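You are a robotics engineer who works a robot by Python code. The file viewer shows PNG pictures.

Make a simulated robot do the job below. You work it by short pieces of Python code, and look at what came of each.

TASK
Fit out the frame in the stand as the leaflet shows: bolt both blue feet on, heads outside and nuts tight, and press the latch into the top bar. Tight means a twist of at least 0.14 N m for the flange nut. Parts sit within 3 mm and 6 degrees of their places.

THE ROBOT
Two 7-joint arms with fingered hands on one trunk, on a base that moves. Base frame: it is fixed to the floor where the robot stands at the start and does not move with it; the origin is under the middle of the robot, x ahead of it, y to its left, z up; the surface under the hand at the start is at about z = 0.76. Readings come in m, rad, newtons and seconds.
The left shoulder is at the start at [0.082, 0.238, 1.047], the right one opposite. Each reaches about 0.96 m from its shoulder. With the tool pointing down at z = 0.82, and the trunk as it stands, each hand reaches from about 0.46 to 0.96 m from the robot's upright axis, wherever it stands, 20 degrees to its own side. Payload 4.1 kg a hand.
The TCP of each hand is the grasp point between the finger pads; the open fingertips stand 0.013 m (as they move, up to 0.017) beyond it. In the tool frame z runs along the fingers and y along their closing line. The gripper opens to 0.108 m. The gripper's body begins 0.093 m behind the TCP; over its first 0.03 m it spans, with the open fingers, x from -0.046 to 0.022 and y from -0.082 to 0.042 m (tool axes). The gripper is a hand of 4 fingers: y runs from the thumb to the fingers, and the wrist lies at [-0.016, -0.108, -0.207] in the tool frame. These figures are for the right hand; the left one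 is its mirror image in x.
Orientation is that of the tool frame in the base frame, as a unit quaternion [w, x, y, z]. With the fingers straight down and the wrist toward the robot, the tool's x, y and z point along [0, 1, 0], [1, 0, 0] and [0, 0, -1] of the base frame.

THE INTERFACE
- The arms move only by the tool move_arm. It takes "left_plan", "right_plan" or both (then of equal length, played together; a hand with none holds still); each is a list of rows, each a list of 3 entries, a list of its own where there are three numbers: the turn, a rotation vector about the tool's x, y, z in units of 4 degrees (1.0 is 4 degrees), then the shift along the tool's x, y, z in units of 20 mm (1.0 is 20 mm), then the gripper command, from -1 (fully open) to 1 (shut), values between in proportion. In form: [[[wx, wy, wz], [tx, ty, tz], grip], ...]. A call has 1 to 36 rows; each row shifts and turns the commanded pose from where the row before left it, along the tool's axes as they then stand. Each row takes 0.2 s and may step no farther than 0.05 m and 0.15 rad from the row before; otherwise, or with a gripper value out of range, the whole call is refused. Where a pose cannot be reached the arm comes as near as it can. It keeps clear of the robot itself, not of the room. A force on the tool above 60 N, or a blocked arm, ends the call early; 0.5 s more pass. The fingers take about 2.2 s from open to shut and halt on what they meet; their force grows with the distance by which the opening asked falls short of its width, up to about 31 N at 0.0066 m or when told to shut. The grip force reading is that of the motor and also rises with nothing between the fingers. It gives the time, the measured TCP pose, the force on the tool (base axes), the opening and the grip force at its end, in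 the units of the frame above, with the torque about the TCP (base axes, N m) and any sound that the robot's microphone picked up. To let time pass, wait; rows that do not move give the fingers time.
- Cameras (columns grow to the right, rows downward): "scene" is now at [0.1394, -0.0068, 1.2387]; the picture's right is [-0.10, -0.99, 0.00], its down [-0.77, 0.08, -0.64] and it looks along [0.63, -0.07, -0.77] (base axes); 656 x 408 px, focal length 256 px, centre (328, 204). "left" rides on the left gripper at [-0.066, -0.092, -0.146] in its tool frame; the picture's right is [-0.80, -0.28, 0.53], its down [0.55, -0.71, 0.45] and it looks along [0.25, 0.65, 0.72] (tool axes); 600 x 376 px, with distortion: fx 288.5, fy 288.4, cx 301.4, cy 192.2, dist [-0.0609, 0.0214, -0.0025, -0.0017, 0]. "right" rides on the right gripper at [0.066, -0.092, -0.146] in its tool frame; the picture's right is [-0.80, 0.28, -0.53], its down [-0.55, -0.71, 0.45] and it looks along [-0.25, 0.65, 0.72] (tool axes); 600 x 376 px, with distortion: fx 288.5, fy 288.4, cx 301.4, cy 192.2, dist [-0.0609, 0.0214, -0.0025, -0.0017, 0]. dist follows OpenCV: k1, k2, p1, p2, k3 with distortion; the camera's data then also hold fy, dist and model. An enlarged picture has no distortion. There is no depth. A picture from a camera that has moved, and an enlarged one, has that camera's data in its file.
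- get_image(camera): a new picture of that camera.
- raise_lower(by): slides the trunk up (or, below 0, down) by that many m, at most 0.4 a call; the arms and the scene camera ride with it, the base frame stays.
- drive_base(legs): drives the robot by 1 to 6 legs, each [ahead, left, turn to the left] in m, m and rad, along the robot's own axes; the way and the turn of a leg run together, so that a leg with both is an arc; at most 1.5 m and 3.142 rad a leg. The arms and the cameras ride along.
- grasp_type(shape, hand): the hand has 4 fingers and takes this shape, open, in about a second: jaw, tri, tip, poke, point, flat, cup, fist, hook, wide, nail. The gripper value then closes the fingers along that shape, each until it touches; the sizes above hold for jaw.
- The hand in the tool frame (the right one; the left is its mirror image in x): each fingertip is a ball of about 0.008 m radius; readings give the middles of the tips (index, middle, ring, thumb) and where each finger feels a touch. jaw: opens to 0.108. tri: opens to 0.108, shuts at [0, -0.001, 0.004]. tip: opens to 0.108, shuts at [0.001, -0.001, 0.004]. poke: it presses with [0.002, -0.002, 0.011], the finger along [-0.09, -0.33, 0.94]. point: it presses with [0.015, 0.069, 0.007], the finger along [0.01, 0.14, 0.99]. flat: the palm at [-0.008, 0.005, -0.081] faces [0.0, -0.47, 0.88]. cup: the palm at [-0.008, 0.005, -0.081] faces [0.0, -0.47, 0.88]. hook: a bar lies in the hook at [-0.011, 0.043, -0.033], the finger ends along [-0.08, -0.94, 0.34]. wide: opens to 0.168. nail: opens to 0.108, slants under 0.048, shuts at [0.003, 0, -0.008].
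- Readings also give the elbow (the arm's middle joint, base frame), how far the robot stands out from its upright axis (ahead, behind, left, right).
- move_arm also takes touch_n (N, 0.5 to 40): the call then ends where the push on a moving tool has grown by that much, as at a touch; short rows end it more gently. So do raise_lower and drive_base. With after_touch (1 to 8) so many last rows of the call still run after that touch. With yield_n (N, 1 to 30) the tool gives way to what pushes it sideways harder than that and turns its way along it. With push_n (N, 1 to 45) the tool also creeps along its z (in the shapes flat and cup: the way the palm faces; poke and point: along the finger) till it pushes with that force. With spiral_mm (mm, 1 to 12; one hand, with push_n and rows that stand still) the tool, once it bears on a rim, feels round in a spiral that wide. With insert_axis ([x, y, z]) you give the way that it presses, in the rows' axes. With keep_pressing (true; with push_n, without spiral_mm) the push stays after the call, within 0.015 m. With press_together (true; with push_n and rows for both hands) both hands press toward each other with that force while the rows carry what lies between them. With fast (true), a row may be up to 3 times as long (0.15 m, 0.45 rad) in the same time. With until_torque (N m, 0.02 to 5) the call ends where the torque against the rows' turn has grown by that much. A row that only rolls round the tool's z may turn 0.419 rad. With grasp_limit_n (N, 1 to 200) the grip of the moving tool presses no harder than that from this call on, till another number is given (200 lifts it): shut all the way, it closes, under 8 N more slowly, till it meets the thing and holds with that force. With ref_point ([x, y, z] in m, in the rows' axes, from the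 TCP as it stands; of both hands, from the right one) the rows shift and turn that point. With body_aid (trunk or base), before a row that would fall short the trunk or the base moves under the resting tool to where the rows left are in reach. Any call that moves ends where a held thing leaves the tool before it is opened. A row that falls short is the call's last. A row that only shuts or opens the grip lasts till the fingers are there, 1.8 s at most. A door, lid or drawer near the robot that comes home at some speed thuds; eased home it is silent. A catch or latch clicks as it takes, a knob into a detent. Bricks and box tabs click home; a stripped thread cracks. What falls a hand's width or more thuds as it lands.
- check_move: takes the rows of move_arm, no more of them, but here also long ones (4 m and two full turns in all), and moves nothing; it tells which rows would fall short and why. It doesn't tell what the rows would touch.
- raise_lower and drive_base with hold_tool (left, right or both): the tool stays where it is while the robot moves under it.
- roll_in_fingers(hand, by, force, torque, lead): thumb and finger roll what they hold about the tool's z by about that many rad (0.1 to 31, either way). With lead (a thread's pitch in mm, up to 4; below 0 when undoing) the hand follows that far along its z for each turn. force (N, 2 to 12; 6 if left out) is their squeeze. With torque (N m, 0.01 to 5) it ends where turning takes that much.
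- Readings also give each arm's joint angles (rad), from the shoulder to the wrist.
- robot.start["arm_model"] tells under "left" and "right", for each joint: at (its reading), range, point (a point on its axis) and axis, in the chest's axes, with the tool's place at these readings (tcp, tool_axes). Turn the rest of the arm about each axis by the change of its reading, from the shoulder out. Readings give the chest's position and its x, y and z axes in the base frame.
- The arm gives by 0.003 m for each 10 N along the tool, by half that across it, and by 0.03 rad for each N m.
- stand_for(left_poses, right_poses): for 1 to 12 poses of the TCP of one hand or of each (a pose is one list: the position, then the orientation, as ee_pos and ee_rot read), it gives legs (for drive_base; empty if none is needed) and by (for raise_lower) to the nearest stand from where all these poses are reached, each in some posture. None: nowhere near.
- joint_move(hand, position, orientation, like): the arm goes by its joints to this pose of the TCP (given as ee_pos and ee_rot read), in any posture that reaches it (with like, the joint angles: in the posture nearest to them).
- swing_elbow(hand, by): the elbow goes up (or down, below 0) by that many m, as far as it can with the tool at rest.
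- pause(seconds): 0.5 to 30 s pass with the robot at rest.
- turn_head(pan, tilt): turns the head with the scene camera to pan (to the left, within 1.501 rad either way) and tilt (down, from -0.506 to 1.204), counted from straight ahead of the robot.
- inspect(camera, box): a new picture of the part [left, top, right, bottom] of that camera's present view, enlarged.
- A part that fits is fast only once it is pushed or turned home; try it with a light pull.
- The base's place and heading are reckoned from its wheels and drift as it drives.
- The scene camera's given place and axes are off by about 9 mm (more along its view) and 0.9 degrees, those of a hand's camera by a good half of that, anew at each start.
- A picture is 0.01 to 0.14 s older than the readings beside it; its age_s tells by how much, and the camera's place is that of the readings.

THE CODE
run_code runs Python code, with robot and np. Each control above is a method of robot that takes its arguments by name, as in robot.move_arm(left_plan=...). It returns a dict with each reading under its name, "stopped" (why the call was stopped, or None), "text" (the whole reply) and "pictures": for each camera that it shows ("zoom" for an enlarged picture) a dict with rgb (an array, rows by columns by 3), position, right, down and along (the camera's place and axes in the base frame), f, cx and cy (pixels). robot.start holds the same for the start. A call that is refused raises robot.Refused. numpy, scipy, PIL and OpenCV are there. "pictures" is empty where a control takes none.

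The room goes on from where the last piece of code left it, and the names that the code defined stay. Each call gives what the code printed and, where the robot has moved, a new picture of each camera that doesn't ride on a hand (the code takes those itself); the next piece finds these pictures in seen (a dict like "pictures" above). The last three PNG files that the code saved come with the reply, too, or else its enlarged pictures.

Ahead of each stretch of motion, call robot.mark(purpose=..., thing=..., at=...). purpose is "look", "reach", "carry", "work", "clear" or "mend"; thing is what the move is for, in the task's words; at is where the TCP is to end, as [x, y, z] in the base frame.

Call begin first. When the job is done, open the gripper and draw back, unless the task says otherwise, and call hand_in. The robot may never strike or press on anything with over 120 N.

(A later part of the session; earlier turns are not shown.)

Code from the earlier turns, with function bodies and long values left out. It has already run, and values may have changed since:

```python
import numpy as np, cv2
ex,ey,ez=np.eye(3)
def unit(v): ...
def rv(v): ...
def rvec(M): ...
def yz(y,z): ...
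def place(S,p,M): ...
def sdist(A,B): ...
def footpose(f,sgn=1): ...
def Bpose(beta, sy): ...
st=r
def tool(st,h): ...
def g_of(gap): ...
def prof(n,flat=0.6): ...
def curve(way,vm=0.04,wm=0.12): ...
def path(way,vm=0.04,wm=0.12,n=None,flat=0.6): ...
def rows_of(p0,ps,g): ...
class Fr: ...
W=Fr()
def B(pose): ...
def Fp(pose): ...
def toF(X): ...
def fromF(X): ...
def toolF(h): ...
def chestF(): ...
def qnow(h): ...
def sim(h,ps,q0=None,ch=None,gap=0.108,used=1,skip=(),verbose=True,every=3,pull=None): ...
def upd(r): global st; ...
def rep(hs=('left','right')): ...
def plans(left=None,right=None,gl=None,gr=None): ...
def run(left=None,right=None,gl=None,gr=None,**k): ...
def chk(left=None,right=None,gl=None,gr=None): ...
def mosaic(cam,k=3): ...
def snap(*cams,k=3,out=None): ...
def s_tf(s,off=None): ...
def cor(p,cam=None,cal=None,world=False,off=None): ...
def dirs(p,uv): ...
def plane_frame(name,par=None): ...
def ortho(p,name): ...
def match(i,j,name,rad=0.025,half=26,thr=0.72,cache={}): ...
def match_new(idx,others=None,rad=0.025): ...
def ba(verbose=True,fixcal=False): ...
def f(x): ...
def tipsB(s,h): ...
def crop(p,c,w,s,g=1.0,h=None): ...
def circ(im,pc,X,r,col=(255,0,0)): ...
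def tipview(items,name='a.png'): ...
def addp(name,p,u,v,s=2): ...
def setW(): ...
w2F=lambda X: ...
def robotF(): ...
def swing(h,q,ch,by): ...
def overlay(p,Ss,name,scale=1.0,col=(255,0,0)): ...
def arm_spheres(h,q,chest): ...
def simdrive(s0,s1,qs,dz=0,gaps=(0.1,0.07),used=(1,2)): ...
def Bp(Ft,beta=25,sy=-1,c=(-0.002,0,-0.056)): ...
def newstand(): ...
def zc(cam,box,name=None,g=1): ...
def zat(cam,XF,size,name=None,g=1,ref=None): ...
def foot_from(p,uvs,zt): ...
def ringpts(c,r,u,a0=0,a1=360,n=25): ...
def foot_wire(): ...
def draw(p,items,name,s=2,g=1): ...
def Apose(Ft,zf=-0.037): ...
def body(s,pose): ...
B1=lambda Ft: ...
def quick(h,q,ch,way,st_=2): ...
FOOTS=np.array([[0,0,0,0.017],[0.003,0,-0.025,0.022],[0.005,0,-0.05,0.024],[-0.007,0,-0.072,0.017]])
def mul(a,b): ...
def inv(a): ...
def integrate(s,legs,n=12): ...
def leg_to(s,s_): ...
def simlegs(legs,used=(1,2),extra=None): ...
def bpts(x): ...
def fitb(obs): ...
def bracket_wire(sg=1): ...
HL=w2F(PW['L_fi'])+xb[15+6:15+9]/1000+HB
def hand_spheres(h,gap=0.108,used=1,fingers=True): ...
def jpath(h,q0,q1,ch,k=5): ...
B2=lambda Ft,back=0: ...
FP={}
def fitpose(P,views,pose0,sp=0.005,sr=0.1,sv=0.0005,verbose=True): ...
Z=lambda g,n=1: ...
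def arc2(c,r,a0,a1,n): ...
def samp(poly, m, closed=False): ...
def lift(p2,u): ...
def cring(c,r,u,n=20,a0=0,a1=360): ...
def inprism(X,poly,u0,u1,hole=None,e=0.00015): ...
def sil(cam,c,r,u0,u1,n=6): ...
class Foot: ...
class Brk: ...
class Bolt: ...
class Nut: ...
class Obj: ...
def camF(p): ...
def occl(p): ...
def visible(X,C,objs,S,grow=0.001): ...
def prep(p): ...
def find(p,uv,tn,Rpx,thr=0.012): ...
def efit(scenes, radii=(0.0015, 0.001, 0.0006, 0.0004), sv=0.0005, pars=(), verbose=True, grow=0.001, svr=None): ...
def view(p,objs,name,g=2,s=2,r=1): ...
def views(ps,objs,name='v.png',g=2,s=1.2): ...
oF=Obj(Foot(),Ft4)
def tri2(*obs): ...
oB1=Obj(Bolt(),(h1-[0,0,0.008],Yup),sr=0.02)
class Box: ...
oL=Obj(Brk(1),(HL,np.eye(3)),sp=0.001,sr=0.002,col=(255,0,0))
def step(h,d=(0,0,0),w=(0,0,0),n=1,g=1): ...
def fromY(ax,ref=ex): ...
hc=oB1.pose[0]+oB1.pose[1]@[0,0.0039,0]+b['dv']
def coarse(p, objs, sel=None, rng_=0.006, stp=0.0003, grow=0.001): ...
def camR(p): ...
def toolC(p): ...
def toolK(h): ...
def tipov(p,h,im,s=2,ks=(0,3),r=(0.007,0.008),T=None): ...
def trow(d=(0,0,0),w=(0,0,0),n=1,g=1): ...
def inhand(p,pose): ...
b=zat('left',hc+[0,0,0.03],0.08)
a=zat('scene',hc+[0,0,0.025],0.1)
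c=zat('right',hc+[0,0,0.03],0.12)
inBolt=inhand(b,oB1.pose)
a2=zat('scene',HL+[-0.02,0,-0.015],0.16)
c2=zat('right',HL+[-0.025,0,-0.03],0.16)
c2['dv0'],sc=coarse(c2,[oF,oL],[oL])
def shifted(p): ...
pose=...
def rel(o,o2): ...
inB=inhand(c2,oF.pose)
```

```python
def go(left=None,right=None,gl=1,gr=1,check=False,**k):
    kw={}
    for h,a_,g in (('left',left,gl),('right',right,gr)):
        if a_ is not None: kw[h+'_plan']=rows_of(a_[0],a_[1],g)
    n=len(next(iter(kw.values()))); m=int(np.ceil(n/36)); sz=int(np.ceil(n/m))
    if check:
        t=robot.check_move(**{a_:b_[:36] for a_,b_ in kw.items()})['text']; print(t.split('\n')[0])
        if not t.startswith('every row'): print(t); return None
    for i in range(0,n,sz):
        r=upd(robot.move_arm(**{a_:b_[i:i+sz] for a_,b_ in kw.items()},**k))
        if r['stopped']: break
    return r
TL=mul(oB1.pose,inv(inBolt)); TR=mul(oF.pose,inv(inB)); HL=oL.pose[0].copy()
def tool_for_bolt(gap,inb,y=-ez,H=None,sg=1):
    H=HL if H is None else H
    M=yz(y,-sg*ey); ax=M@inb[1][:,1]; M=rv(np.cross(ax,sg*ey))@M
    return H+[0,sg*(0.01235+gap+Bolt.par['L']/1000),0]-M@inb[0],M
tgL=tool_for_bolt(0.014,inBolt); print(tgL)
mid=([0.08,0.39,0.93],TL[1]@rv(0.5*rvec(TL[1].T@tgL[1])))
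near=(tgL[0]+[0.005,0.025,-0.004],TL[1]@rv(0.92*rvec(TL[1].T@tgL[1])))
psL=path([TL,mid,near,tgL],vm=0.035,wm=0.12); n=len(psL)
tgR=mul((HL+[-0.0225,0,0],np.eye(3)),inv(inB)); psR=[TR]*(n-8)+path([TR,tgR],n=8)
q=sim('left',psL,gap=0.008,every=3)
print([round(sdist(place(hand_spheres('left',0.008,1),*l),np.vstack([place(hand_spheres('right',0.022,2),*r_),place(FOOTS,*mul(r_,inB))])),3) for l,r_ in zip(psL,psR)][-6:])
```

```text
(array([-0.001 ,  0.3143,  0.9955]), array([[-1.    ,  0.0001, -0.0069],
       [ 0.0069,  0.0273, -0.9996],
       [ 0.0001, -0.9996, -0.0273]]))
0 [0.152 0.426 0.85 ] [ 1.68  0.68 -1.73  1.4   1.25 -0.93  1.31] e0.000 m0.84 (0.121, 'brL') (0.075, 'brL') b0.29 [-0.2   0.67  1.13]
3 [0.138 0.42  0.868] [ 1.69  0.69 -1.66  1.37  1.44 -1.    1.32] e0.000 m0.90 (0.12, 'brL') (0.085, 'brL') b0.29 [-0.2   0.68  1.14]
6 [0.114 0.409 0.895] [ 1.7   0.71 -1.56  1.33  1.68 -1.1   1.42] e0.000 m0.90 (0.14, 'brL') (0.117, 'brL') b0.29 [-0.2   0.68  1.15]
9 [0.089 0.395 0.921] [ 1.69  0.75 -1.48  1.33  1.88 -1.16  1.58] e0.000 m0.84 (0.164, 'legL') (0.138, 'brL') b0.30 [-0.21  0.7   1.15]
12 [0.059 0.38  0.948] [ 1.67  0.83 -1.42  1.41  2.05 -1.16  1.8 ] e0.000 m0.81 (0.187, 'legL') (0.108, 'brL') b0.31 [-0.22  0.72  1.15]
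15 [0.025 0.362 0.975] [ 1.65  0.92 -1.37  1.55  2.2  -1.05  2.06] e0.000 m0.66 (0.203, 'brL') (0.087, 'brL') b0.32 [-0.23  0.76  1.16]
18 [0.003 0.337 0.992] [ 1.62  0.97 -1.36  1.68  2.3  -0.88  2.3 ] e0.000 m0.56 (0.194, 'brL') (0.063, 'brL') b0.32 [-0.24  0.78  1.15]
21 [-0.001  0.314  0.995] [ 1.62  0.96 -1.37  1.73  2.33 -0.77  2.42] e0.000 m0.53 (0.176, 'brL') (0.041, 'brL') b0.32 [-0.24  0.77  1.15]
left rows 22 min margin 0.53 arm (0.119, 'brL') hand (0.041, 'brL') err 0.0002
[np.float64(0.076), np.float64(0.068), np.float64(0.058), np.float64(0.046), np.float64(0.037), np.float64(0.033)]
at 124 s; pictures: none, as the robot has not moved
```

```python
go(left=(TL,psL),right=(TR,psR),check=True); rep(); print(st['left_fingertips'])
oF.pose=mul(tgR,inB); oB1.pose=mul(tgL,inBolt); oB1.col=(0,255,0)
def look_mount(objs,ctr,sizes=(0.13,0.11,0.13),cams=('scene','left','right'),radii=(0.0015,0.001,0.0006,0.0004),ref=None):
    V=[zat(cm,ctr,sz) for cm,sz in zip(cams,sizes)]
    for p in V:
        p['dv0'],sc=coarse(p,objs,[ref or objs[0]],rng_=0.004); p['sv']=0.001 if p['cam']=='scene' else 0.002
        print(p['cam'],(p['dv0']*1000).round(1),round(sc,2),[((coarse(p,objs,[o],rng_=0.004,grow=-0.001)[0]-p['dv0'])*1000).round(1) for o in objs[1:] if o.fit])
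    return V
V=look_mount([oL,oF,oB1],HL+[-0.005,0.015,-0.01])
for p in V: p['dv']=p['dv0']
views(V,[oL,oF,oB1],s=1.1)
```

```text
every row is in reach
t 129.3 stopped: None [('left_touch', [[-0.0007, 0.0045, 0.0044], None, None, [-0.0005, -0.007, 0.0031]]), ('right_touch', [[0.0101, 0.0131, 0.0046], [-0.0086, 0.0153, 0.0043], None, [0.0004, -0.0131, 0.0022]])]
left F [-0.0015  0.3154  0.9965] y [-0.    0.02 -1.  ] z [ 0.001 -1.    -0.02 ] gap 0.0074 gf 7.1 force(F) [-0.2  0.3 -0.2] tq [ 0.02 -0.01 -0.01] q [ 1.63  0.97 -1.37  1.74  2.33 -0.75  2.44] elbow [-0.25  0.78  1.15]
right F [-0.0294  0.2521  0.9365] y [-0.005  0.999  0.038] z [ 0.701 -0.023  0.713] gap 0.0214 gf 28.0 force(F) [-0.9  1.1 -0.3] tq [-0.02  0.01  0.  ] q [ 0.26  0.43 -0.59  2.02  0.57  0.27 -2.12] elbow [-0.47 -0.03  0.71]
[[-0.0008, 0.0099, 0.0035], [0.0085, -0.0037, -0.0636], [0.0263, -0.0053, -0.0711], [0.0009, -0.0133, 0.0034]]
scene [0.1 0.1 0.1] 0.64 [array([-0.2, -0.5, -0.2]), array([1.4, 1.4, 1.8])]
left [-2.1  0.5  0.3] 0.55 [array([ 0.2, -0.1, -0. ]), array([ 1.7, -1. ,  0.5])]
right [-0.9 -1.7  1.9] 0.38 [array([ 0.6, -0.6,  0.2]), array([-3.4, -0.5,  2. ])]
at 129 s; pictures: scene, v.png
```

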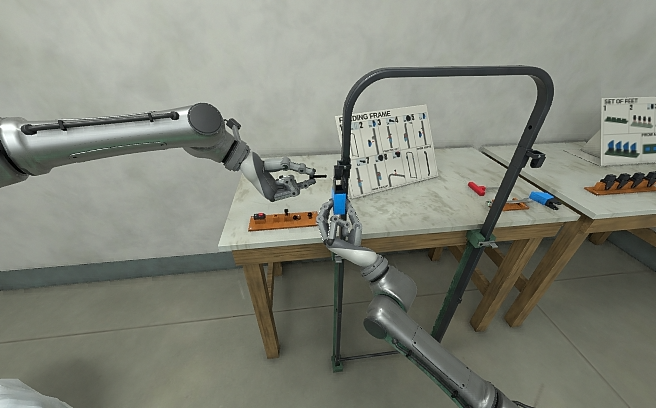

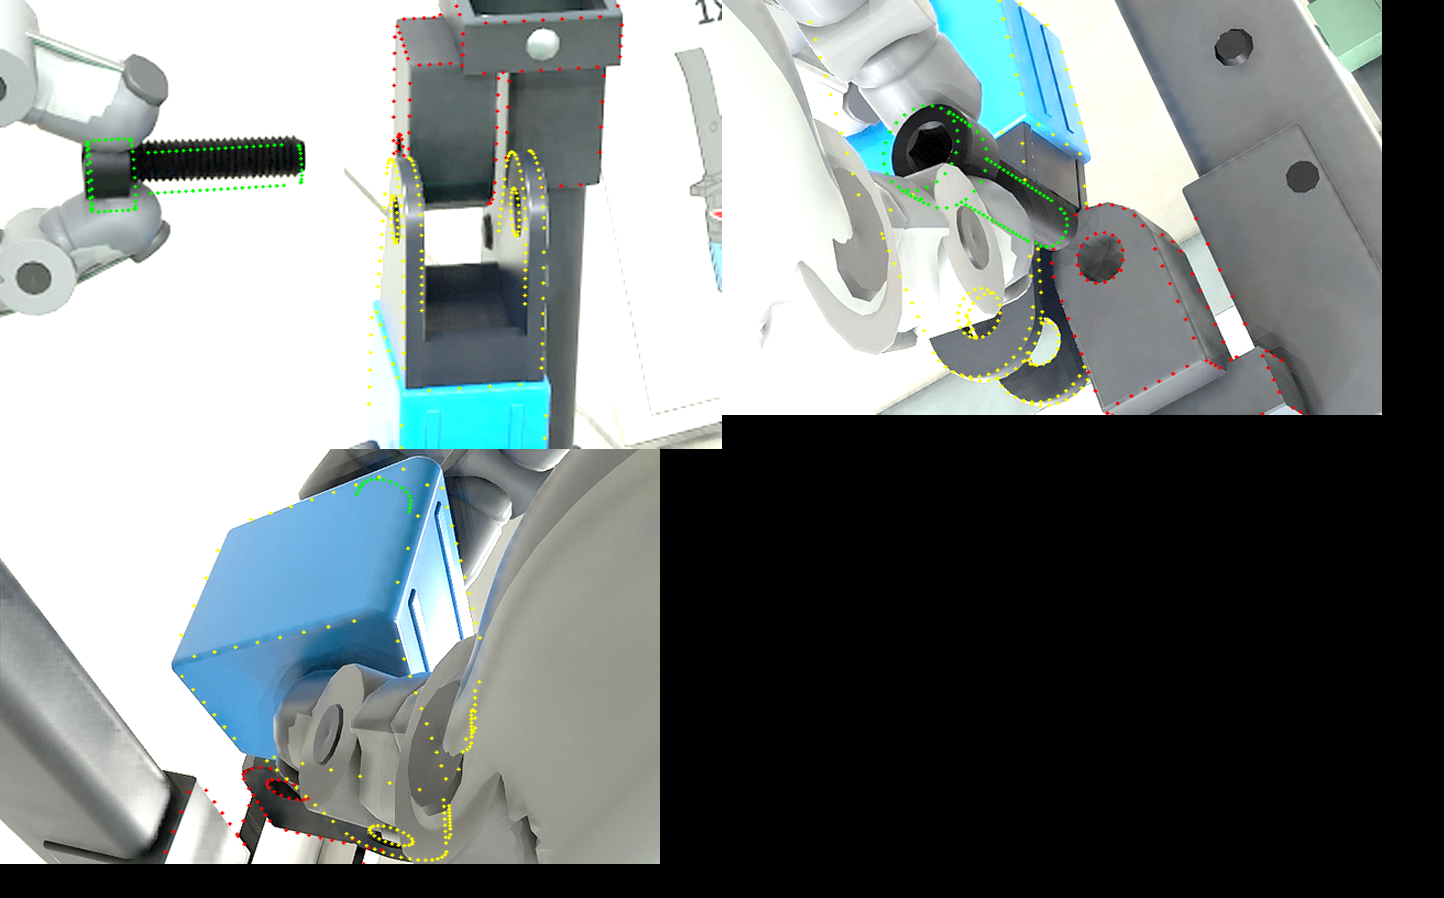

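```python
def recentre(o,V,objs,rng_=0.004):
    A=np.eye(3)*1e-2; bb=np.zeros(3)
    for p in V:
        d,sc=coarse(p,objs,[o],rng_=rng_,grow=-0.001); d=d-p.get('dv0',0); v=unit(o.pose[0]-camF(p)['position']); P=np.eye(3)-np.outer(v,v)
        pc=camF(p); Q=np.array([pc['right']-v*0,pc['down']]); J=np.array([pc['right']-(pc['right']@v)/(pc['along']@v)*pc['along'],pc['down']-(pc['down']@v)/(pc['along']@v)*pc['along']])
        A+=J.T@J; bb+=J.T@(Q@d)
    d=np.linalg.solve(A,bb); o.pose=(o.pose[0]+d,o.pose[1]); return d
objs=[oL,oF,oB1]; print(recentre(oB1,V[:2],objs))
oB1.sr=0.03; oF.sr=0.02
efit([(V,objs)],grow=-0.001,radii=(0.001,0.0006,0.0004)); print(rel(oF,oL))
def boltrel(o,o2,sg=1):
    p,M=mul(inv(o2.pose),o.pose); ax=M[:,1]; return 'tip',((p-ax*Bolt.par['L']/1000)*1000).round(2),'head',(p*1000).round(2),'tilt n,z deg',np.degrees(ax[[0,2]]).round(2)
print(boltrel(oB1,oL))
view(V[0],objs,'a.png'); view(V[1],objs,'b.png')
```

```text
[0.0024 0.0012 0.0016]
Brk pos [0.0002 0.2522 0.996 ] d [-0.28  0.21  0.28] rot [ 0.07 -0.07 -0.02] +- [0.1 0.1 0.1] n [79, 70, 43]
Foot pos [-0.0222  0.2516  0.9959] d [-0.22 -0.43  0.12] rot [ 0.46 -0.11 -0.13] +- [0.11 0.16 0.13] n [155, 114, 58]
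Bolt pos [0.0021 0.3094 0.9977] d [-0.74 -0.36  0.4 ] rot [0.82 0.   0.08] +- [0.24 1.72 0.23] n [62, 60, 2]
views [[-0.04, 0.02, -0.07], [-1.0, 2.49, 0.95], [-0.8, -2.26, 0.9]] {}
(array([-22.43,  -0.65,  -0.11]), array([ 0.35,  0.01, -0.11]))
('tip', array([ 1.95, 26.97,  1.19]), 'head', array([ 1.9 , 57.17,  1.56]), 'tilt n,z deg', array([-0.1,  0.7]))
at 129 s; pictures: a.png, b.png
```

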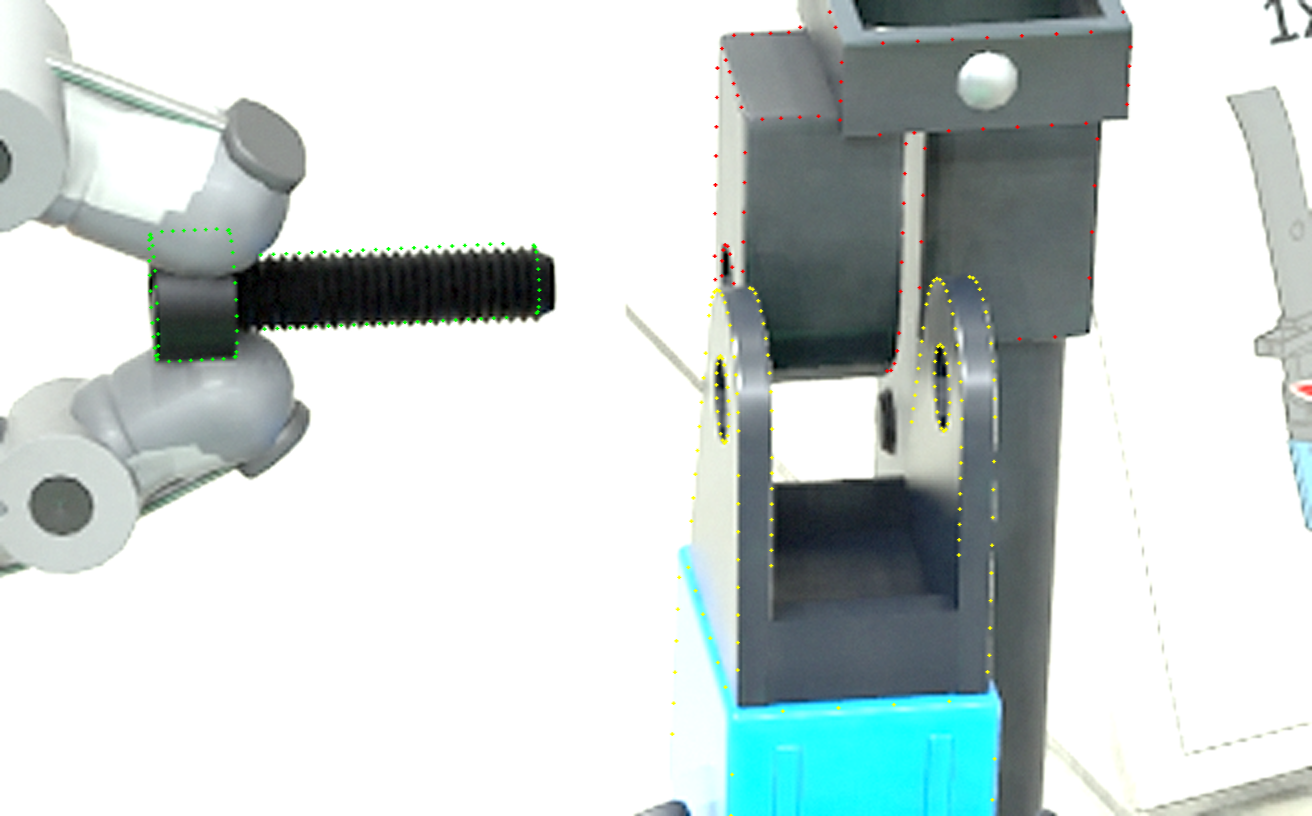

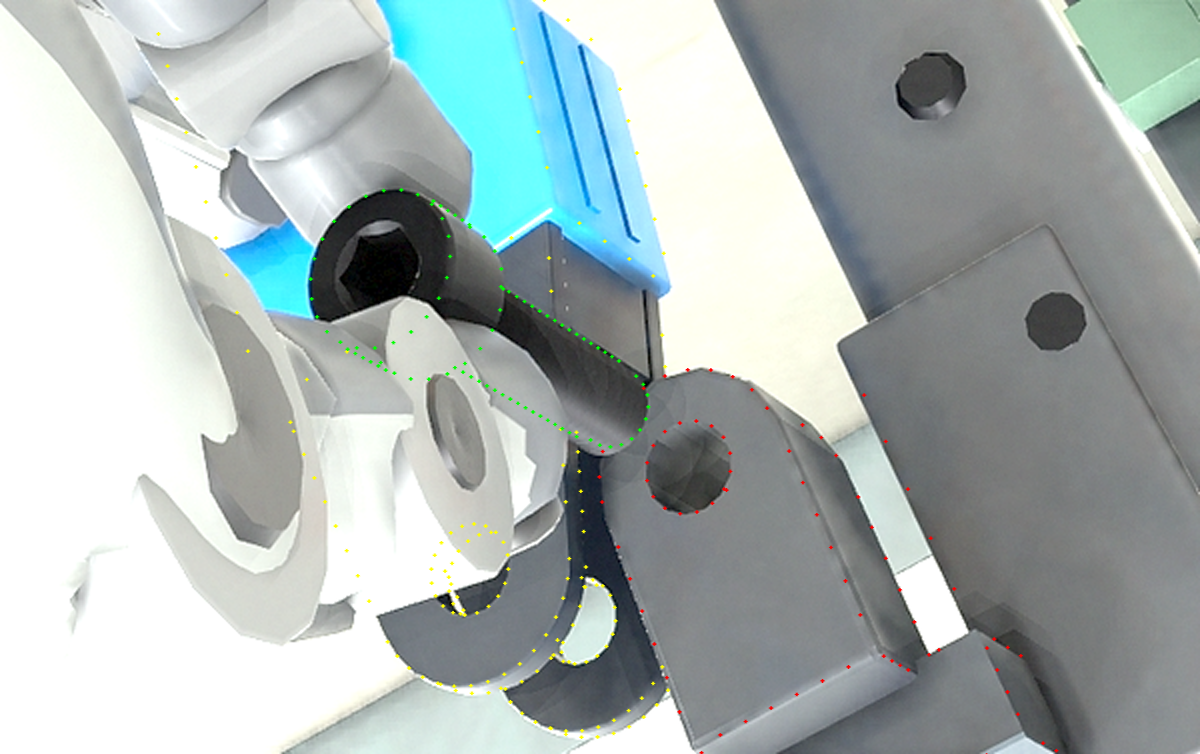

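```python
def bolt_edges(s,cam,v=None):
    v={k:x/1000 for k,x in (v or s.par).items()}; side=abs(unit(cam)[1])<0.45; rs=v['rs']-(0.00028 if side else 0)
    E=[cring((0,0),v['rhd']-0.0002,v['hh'],24),cring((0,0),v['rhd']-0.0001,0,24),cring((0,0),0.003,-v['L'],20) if side or cam[1]<0 else cring((0,0),v['rs']-0.0001,-v['L']+0.001,20)]+sil(cam,(0,0),v['rhd'],0,v['hh'],6)+sil(cam,(0,0),rs,-v['L']+0.001,0,20)
    X=np.vstack([e[0] for e in E]); return X,np.vstack([e[1] for e in E]),np.ones(len(X))
def bolt_inside(s,X):
    v={k:x/1000 for k,x in s.par.items()}; r=np.hypot(X[:,0],X[:,2]); e=0.00035
    return ((r<v['rhd']-e)&(X[:,1]>0.0001)&(X[:,1]<v['hh']-0.0001))|((r<v['rs']-0.00045)&(X[:,1]<0.0002)&(X[:,1]>-v['L']+0.0011))
Bolt.edges=bolt_edges; Bolt.inside=bolt_inside; Bolt.par.update(L=31.6,rs=3.9)
for p in V: p['dv0']=p['dv']
efit([(V,objs)],grow=-0.001,radii=(0.0006,0.0004),pars=[(Bolt,['L','rs','rhd','hh'])]); print(rel(oF,oL),boltrel(oB1,oL))
inB=inhand(V[2],oF.pose); inBolt=inhand(V[1],oB1.pose); print(inB[0],inBolt)
TR=mul(oF.pose,inv(inB)); tgR=mul(oL.pose,inv(inB))
robot.mark(purpose='carry',thing='blue foot',at=B(tgR)[0].tolist())
mid=mul(mul(oL.pose,([-0.018,0,0],np.eye(3))),inv(inB))
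go(right=(TR,path([TR,mid,tgR],n=7)),touch_n=6); rep(['right'])
oF.pose=oL.pose; V=look_mount(objs,HL+[0.0,0.015,-0.008])
efit([(V,objs)],grow=-0.001,radii=(0.001,0.0006,0.0004)); print(rel(oF,oL),boltrel(oB1,oL)); view(V[0],objs,'a.png'); view(V[1],objs,'b.png')
```

```text
Brk pos [-0.      0.2523  0.9963] d [-0.24  0.06  0.25] rot [ 0.06 -0.06 -0.03] +- [0.1 0.1 0.1] n [79, 70, 42]
Foot pos [-0.0225  0.2516  0.9961] d [-0.27  0.05  0.25] rot [ 0.04 -0.17  0.  ] +- [0.11 0.13 0.13] n [155, 114, 60]
Bolt pos [0.0018 0.3093 0.9978] d [-0.29 -0.1   0.11] rot [ 0.35  0.01 -0.79] +- [0.29 1.72 0.27] n [78, 58, 2]
views [[-0.06, 0.01, -0.15], [-0.83, 2.2, 0.59], [-0.3, -2.11, 1.19]] {'L': 31.65, 'rs': 3.72, 'rhd': 6.3, 'hh': 8.0}
(array([-22.47,  -0.67,  -0.08]), array([ 0.33, -0.09, -0.08])) ('tip', array([ 1.46, 25.37,  0.81]), 'head', array([ 1.83, 57.01,  1.35]), 'tilt n,z deg', array([0.67, 0.99]))
[-0.0377  0.0005  0.0469] (array([-0.0021, -0.0012,  0.0044]), array([[-0.0055, -0.013 , -0.9999],
       [ 1.    , -0.0004, -0.0055],
       [-0.0003, -0.9999,  0.013 ]]))
t 131.2 stopped: None [('left_touch', [[-0.001, 0.0048, 0.0041], None, None, [-0.0011, -0.0069, 0.0026]]), ('right_touch', [[0.0103, 0.014, 0.004], [-0.0092, 0.0145, 0.0039], None, [-0.0002, -0.0135, 0.0021]])]
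right F [-0.0059  0.2519  0.9367] y [-0.011  0.999  0.036] z [ 0.697 -0.019  0.717] gap 0.0217 gf 28.2 force(F) [-0.3 -0.5  1. ] tq [ 0.04 -0.02  0.01] q [ 0.32  0.45 -0.6   1.95  0.57  0.31 -2.09] elbow [-0.44 -0.03  0.72]
scene [-0.1 -0.2 -0.2] 0.59 [array([ 0.5, -0.6,  0.8]), array([0.2, 0.1, 0.3])]
left [-1.5  0.6 -0.1] 0.46 [array([-1.2, -0.9,  1.4]), array([-0. ,  0.1, -0.1])]
code63:15: RuntimeWarning: invalid value encountered in divide
  sc=(np.tanh(np.sqrt(G/3)/0.06)*(G/(T+1e-9))**4*Wt).sum(1)/Wt.sum(); k=sc.argmax()
right [ 3.9  0.6 -2.2] 0.13 [array([ 3.8, -0.5, -1.2]), array([ 4.1,  1.9, -3.5])]
Brk pos [0.0001 0.2526 0.9961] d [ 0.15  0.27 -0.17] rot [ 0.03 -0.04 -0.02] +- [0.1  0.1  0.11] n [79, 47, 21]
Foot pos [-0.0004  0.2521  0.997 ] d [-0.38 -0.2   0.67] rot [ 0.8  -0.77  1.44] +- [0.16 0.2  0.17] n [136, 105, 36]
Bolt pos [0.0019 0.3096 0.9978] d [ 0.1   0.32 -0.08] rot [-0.05  0.   -0.17] +- [0.22 1.72 0.21] n [77, 58]
views [[-0.5, -0.26, 0.22], [-1.21, 1.57, 0.69], [3.75, 0.79, -2.02]] {}
(array([-0.53, -0.47,  0.84]), array([ 0.78, -0.72,  1.46])) ('tip', array([ 1.3 , 25.42,  0.91]), 'head', array([ 1.76, 57.06,  1.41]), 'tilt n,z deg', array([0.82, 0.91]))
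at 131 s; pictures: scene, a.png, b.png
```

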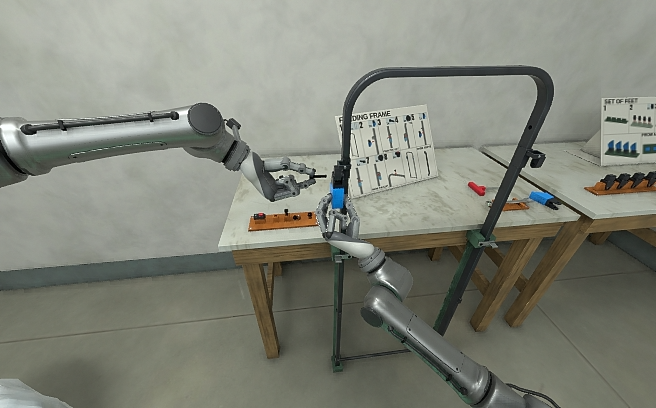

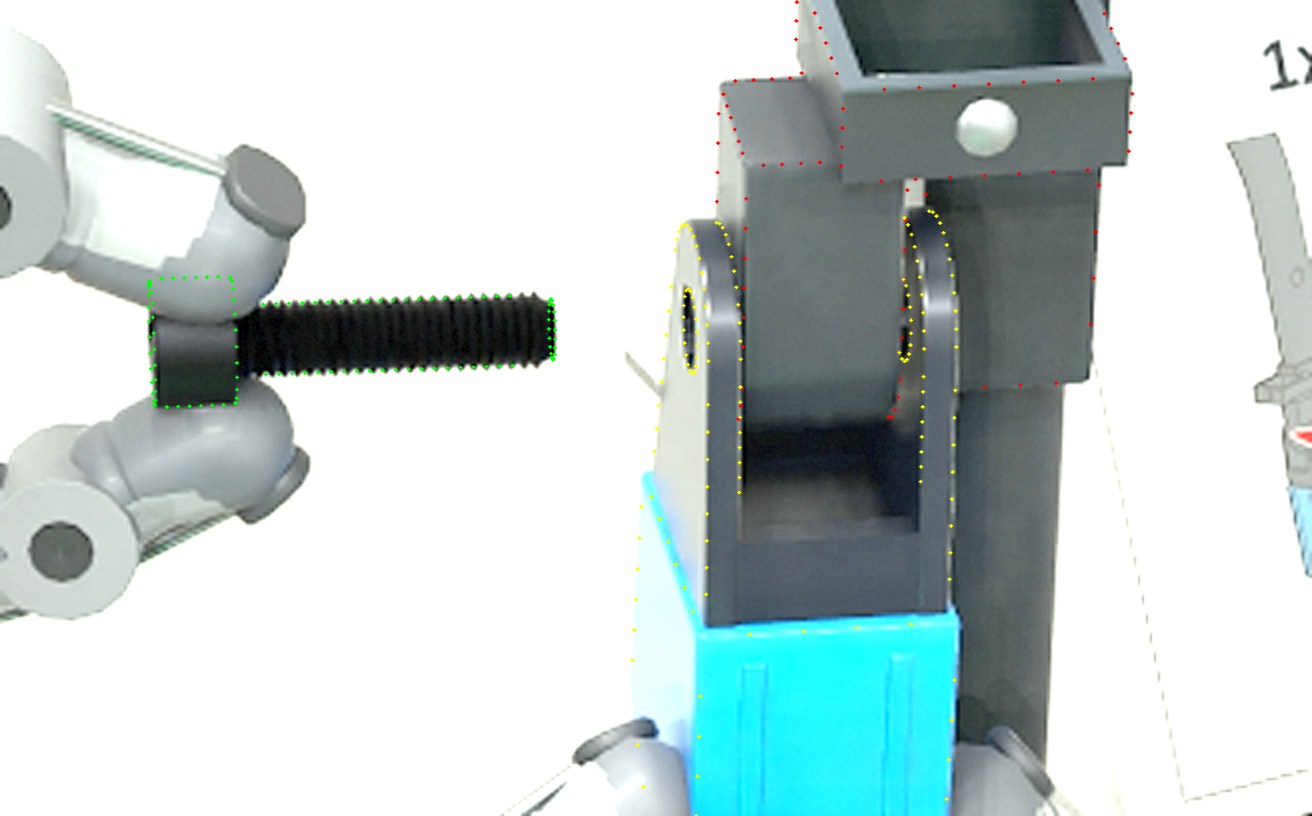

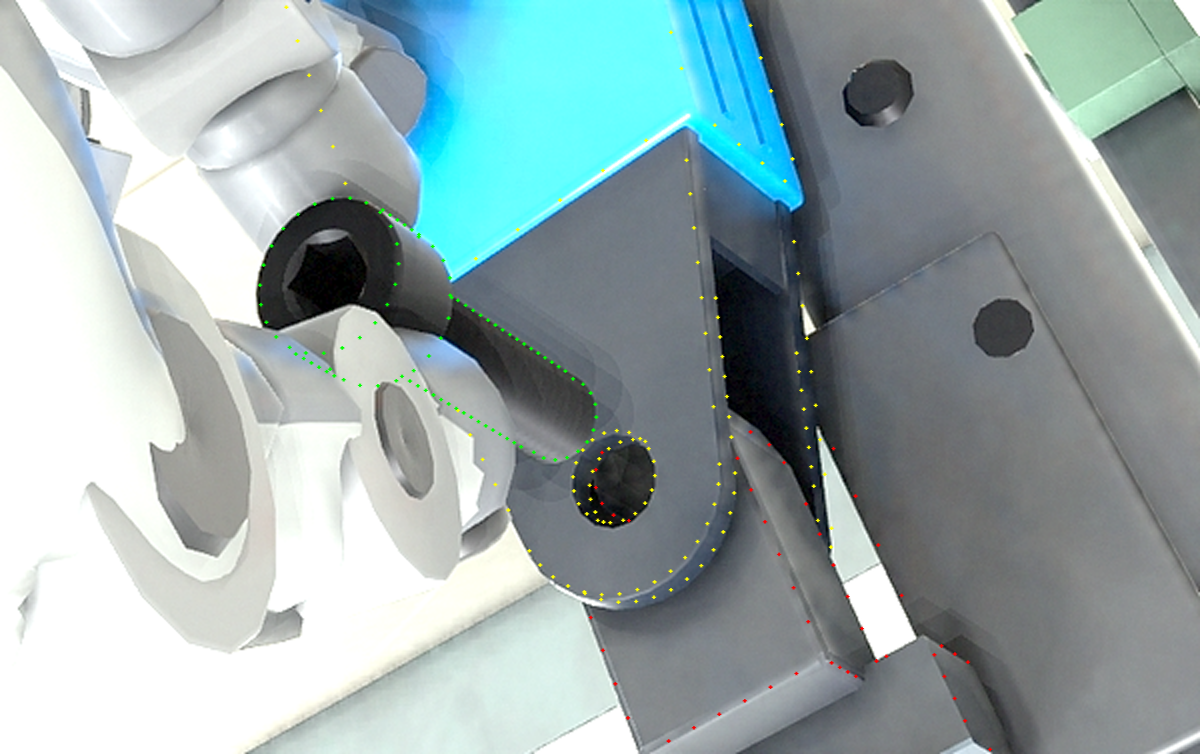

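```python
V2=[V[0],zat('left',HL+[0,0.02,0.0],0.08)]; V2[1]['sv']=0.002; V2[1]['dv0']=V[1]['dv']; V[0]['dv0']=V[0]['dv']
oF.pose=(oL.pose[0]+[-0.0003,-0.0005,0.001],oL.pose[1]); oF.sr=0.015
efit([(V2,objs)],grow=-0.001,radii=(0.0012,0.0008,0.0005,0.0003)); print(rel(oF,oL),boltrel(oB1,oL)); view(V2[0],objs,'a.png',g=2.5); view(V2[1],objs,'b.png',g=2.5)
i=efit.O.index(oF)*6; j=efit.O.index(oL)*6; C=efit.cov; print('sd rel',np.sqrt(np.diag(C[i:i+3,i:i+3]+C[j:j+3,j:j+3]-C[i:i+3,j:j+3]-C[j:j+3,i:i+3]))*1000)
```

```text
Brk pos [-0.0002  0.2526  0.9963] d [-0.32  0.07  0.16] rot [ 0.03 -0.03 -0.02] +- [0.1  0.1  0.11] n [79, 42]
Foot pos [-0.001   0.2522  0.9977] d [-0.84  0.13  0.59] rot [ 0.2  -0.51  0.99] +- [0.18 0.26 0.2 ] n [131, 104]
Bolt pos [0.0016 0.3097 0.9979] d [-0.34  0.05  0.15] rot [-0.01 -0.    0.03] +- [0.22 1.72 0.2 ] n [75, 57]
views [[-0.29, -0.29, 0.13], [-0.84, 1.53, 0.54]] {}
(array([-0.82, -0.44,  1.44]), array([ 0.17, -0.47,  1.01])) ('tip', array([ 1.29, 25.4 ,  0.89]), 'head', array([ 1.71, 57.04,  1.36]), 'tilt n,z deg', array([0.77, 0.86]))
sd rel [0.0902 0.0715 0.1015]
at 131 s; pictures: a.png, b.png
```

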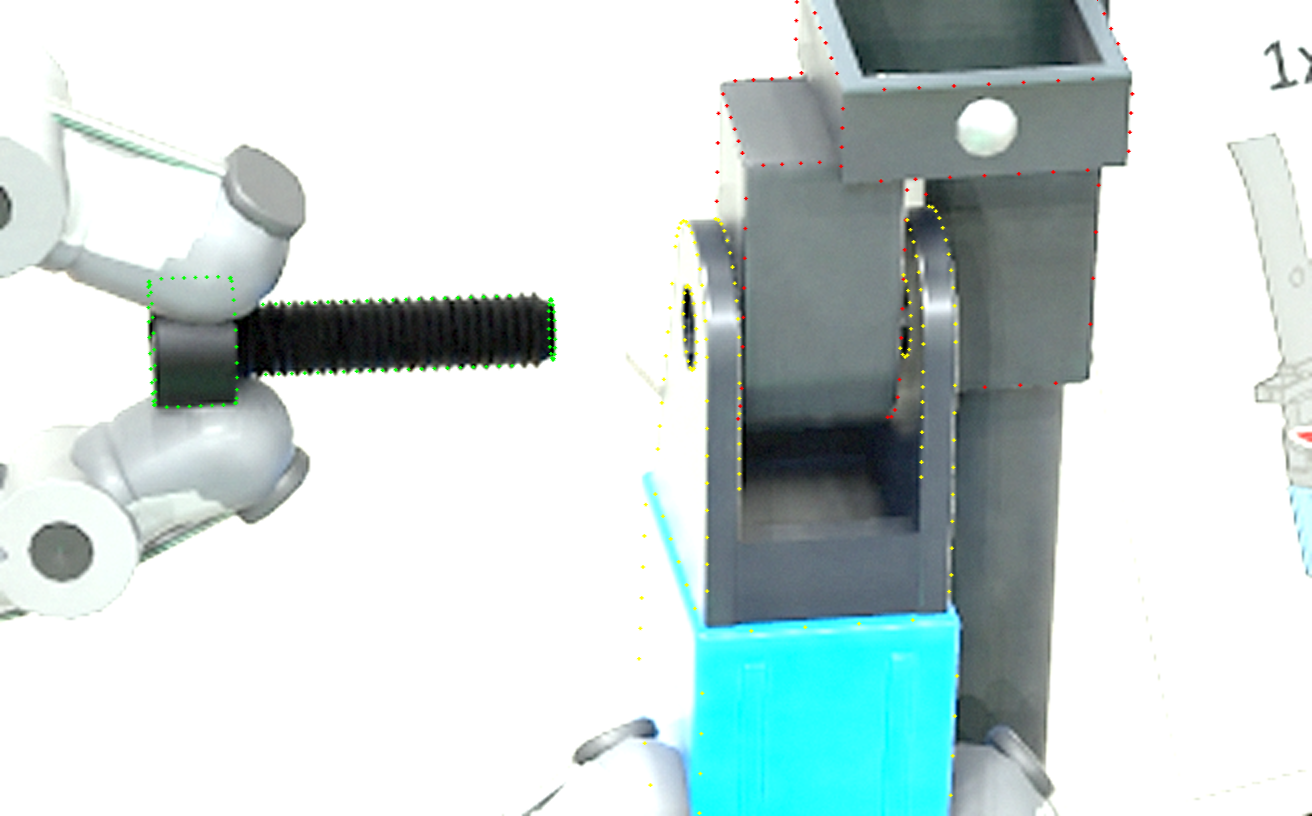

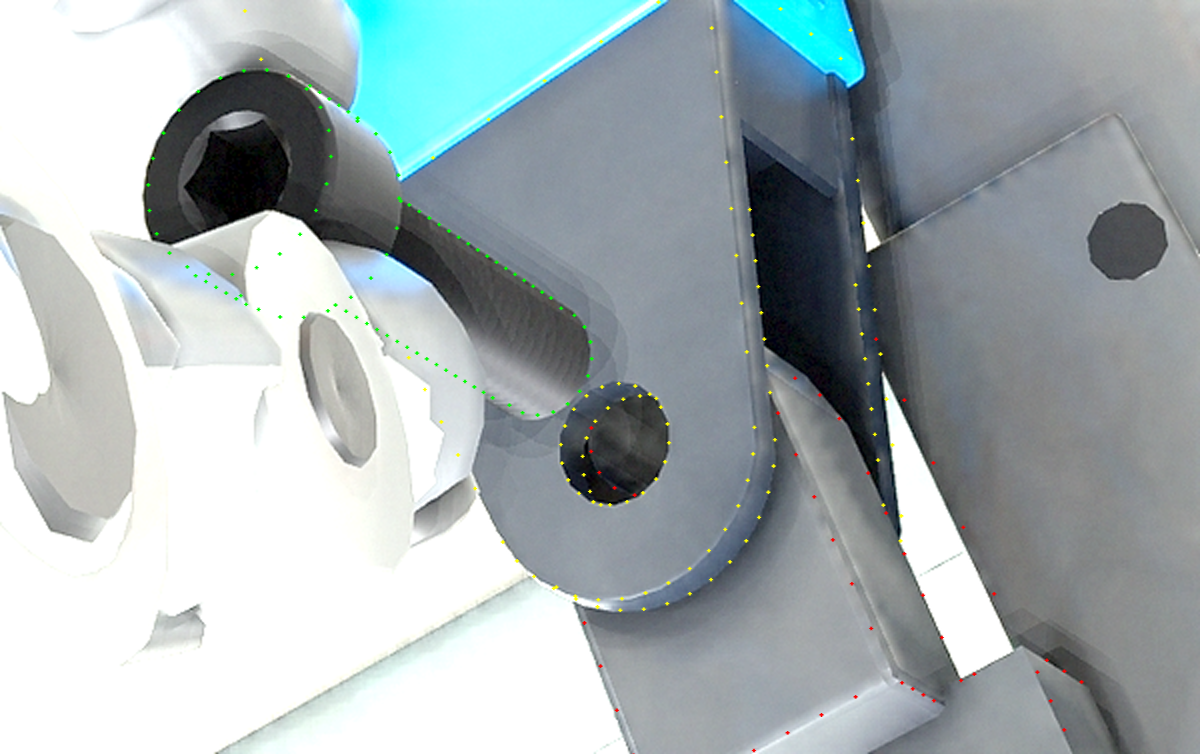

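```python
inB=mul(inv(toolC(V[2])),(oF.pose[0]+[-0.0003,-0.002,0.001],oF.pose[1])); inBolt=inhand(V2[1],oB1.pose)
HL=oL.pose[0].copy()
def to_obj(o,inh,target): return mul(o.pose,inv(inh)),mul(target,inv(inh))
def bolt_target(o,tipu,d=(0,0),H=None,sg=1):
    H=HL if H is None else H; M=rv(np.cross(o.pose[1][:,1],sg*ey))@o.pose[1]
    return H+[d[0],sg*(tipu+Bolt.par['L']/1000),d[1]],M
TR,tgR=to_obj(oF,inB,(HL,np.eye(3))); bt=bolt_target(oB1,0.0155); TL,tgL=to_obj(oB1,inBolt,bt)
robot.mark(purpose='carry',thing='bolt',at=fromF(HL+[0,0.018,0]).tolist())
go(left=(TL,path([TL,tgL],n=4)),right=(TR,path([TR,tgR],n=4))); rep()
def measure2(objs,ctr,cams=('scene','left'),sizes=(0.13,0.08),prev=None,radii=(0.0012,0.0008,0.0005,0.0003),recen=()):
    V=[zat(cm,ctr,sz) for cm,sz in zip(cams,sizes)]
    for p in V:
        p['sv']=0.001 if p['cam']=='scene' else 0.002; p['dv0'],sc=coarse(p,objs,[objs[0]],rng_=0.004)
    for o in recen: print('recentre',(recentre(o,V,objs,0.003)*1000).round(1))
    efit([(V,objs)],grow=-0.001,radii=radii); view(V[0],objs,'a.png',g=2.5); view(V[1],objs,'b.png',g=2.5); return V
oF.pose=(HL,np.eye(3)); oB1.pose=bt
V2=measure2(objs,HL+[0,0.014,0],recen=[oB1]); print(rel(oF,oL),boltrel(oB1,oL))
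```

```text
t 132.5 stopped: None [('left_touch', [[-0.0008, 0.0049, 0.0044], None, None, [-0.0012, -0.0067, 0.0026]]), ('right_touch', [[0.0097, 0.0142, 0.0042], [-0.0094, 0.0136, 0.0035], None, [0.0006, -0.013, 0.0017]])]
left F [-0.0028  0.3061  0.994 ] y [-0.004  0.001 -1.   ] z [ 0.017 -1.    -0.001] gap 0.0074 gf 6.6 force(F) [-0.1 -0.  -0.7] tq [-0.02 -0.01  0.03] q [ 1.63  0.96 -1.38  1.77  2.31 -0.7   2.47] elbow [-0.24  0.77  1.15]
right F [-0.0069  0.2527  0.9346] y [0.007 1.    0.03 ] z [ 0.705 -0.026  0.709] gap 0.0217 gf 27.6 force(F) [-0.2 -0.9 -0.6] tq [-0.01  0.01  0.  ] q [ 0.3   0.43 -0.58  1.96  0.57  0.28 -2.1 ] elbow [-0.45 -0.02  0.71]
recentre [-0.2 -0.8 -1.4]
Brk pos [-0.0006  0.2526  0.9965] d [-0.42 -0.06  0.18] rot [ 0.02 -0.05 -0.03] +- [0.1 0.1 0.1] n [101, 45]
Foot pos [-0.0009  0.2528  0.9954] d [-0.66  0.11 -0.87] rot [ 0.28 -0.19  0.19] +- [0.2  0.31 0.21] n [118, 80]
Bolt pos [-0.0009  0.2992  0.9954] d [-0.54  0.15  0.47] rot [0.02 0.   0.05] +- [0.21 1.72 0.2 ] n [80, 56]
views [[-0.33, -0.23, 0.23], [-1.23, 0.85, -0.1]] {}
(array([-0.25,  0.17, -1.05]), array([0.02, 0.12, 0.31])) ('tip', array([-0.34, 14.93, -1.19]), 'head', array([-0.43, 46.58, -1.32]), 'tilt n,z deg', array([-0.17, -0.24]))
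at 133 s; pictures: scene, a.png, b.png
```

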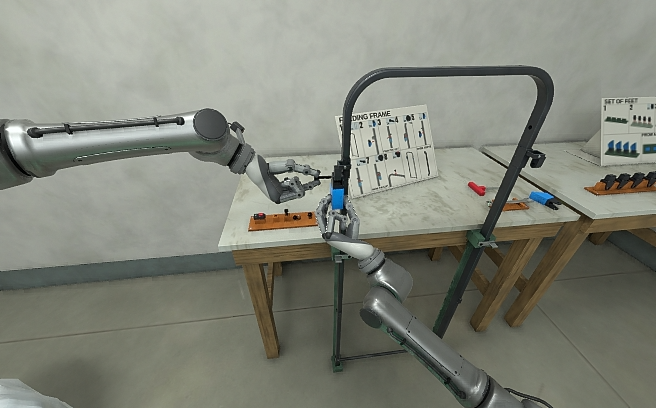

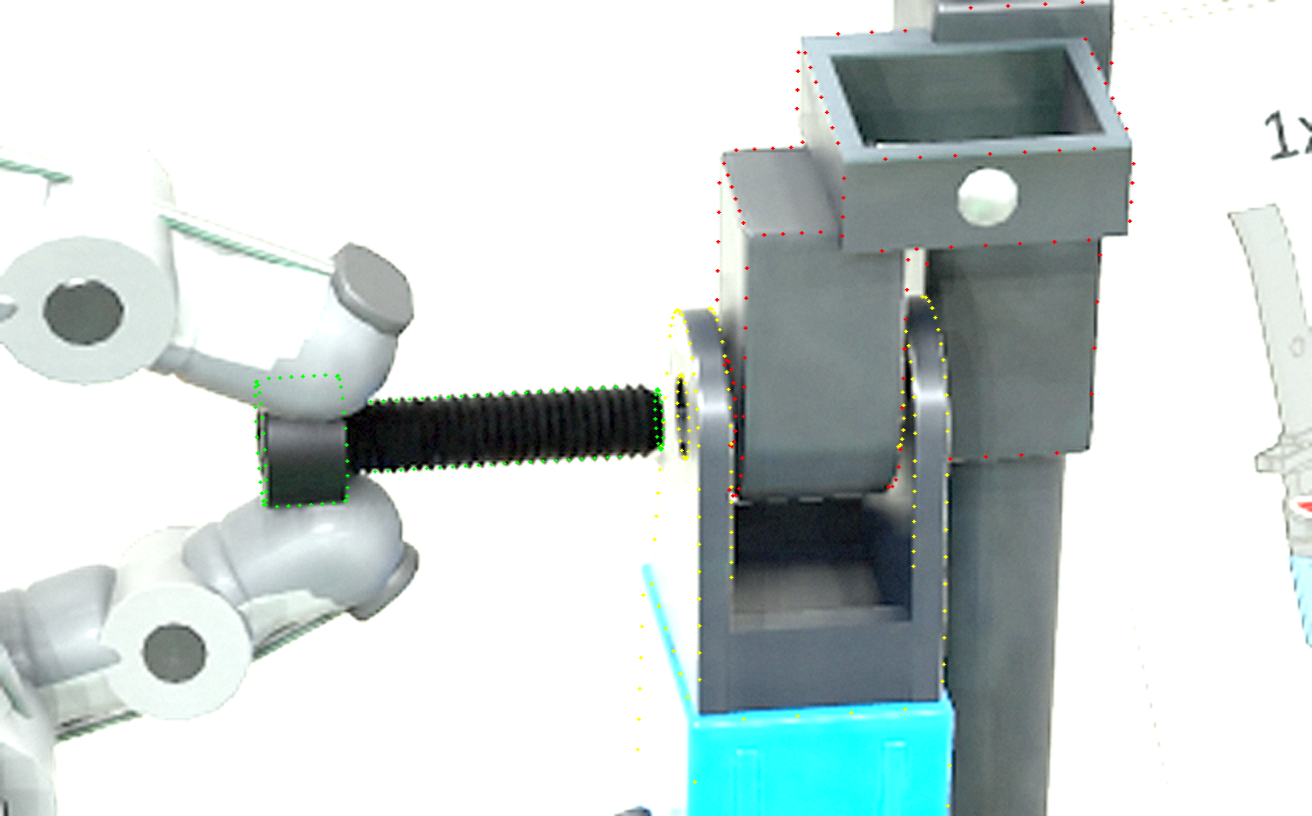

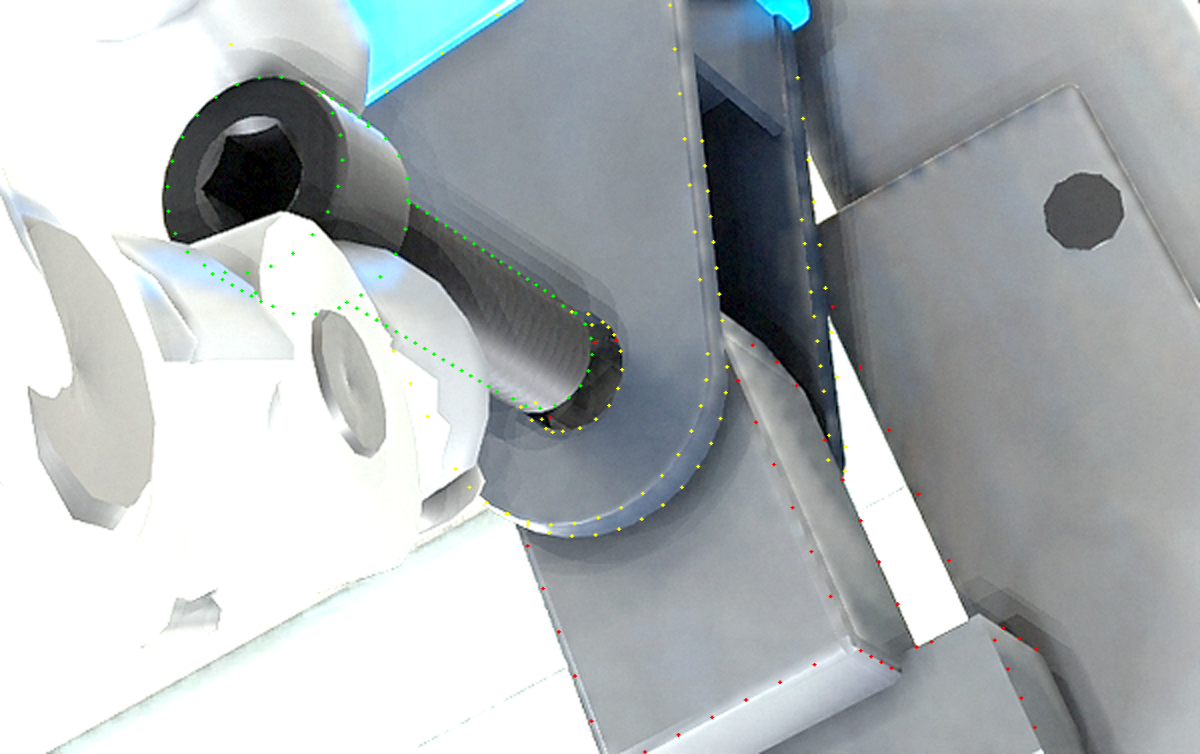

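```python
robot.mark(purpose='work',thing='bolt',at=fromF(HL+[0,0.018,0]).tolist())
upd(robot.move_arm(left_plan=step('left',[0.0003,-0.004,0.001],n=3),right_plan=step('right',[0.0002,0,0.0009],n=3),touch_n=4)); rep()
oF.pose=(oF.pose[0]+[0.0002,0,0.0009],oF.pose[1]); oB1.pose=(oB1.pose[0]+[0.0003,-0.004,0.001],oB1.pose[1])
V2=measure2(objs,HL+[0,0.014,0]); print(rel(oF,oL),boltrel(oB1,oL))
```

```text
t 133.6 stopped: None [('left_touch', [[-0.0006, 0.0055, 0.0043], None, None, [-0.0014, -0.0071, 0.0024]]), ('right_touch', [[0.0099, 0.0139, 0.0045], [-0.0106, 0.0143, 0.0042], None, [0.0, -0.0127, 0.002]])]
left F [-0.0035  0.3012  0.9943] y [-0.006  0.002 -1.   ] z [ 0.016 -1.    -0.002] gap 0.0074 gf 7.4 force(F) [ 0.3 -0.6 -0.4] tq [-0.   -0.02  0.01] q [ 1.63  0.95 -1.38  1.76  2.31 -0.7   2.48] elbow [-0.24  0.77  1.15]
right F [-0.0061  0.2536  0.9363] y [0.007 1.    0.03 ] z [ 0.705 -0.026  0.709] gap 0.0218 gf 28.2 force(F) [ 0.3  0.5 -0.5] tq [-0.04  0.02  0.01] q [ 0.3   0.42 -0.58  1.96  0.57  0.27 -2.1 ] elbow [-0.45 -0.02  0.71]
Brk pos [-0.001   0.2526  0.9967] d [-0.43 -0.02  0.19] rot [ 0.01 -0.05 -0.02] +- [0.1 0.1 0.1] n [107, 41]
Foot pos [-0.0008  0.2535  0.9965] d [-0.18  0.72  0.16] rot [ 0.21 -0.14  0.17] +- [0.19 0.32 0.2 ] n [108, 85]
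Bolt pos [-0.001   0.2956  0.9966] d [-0.32  0.41  0.22] rot [ 0.   -0.   -0.11] +- [0.21 1.72 0.2 ] n [59, 56]
views [[-0.29, -0.13, 0.2], [-0.98, 1.11, 0.26]] {}
(array([ 0.21,  0.92, -0.19]), array([0.22, 0.04, 0.5 ])) ('tip', array([ 0.03, 11.36, -0.14]), 'head', array([-0.02, 43.01, -0.28]), 'tilt n,z deg', array([-0.08, -0.25]))
at 134 s; pictures: scene, a.png, b.png
```

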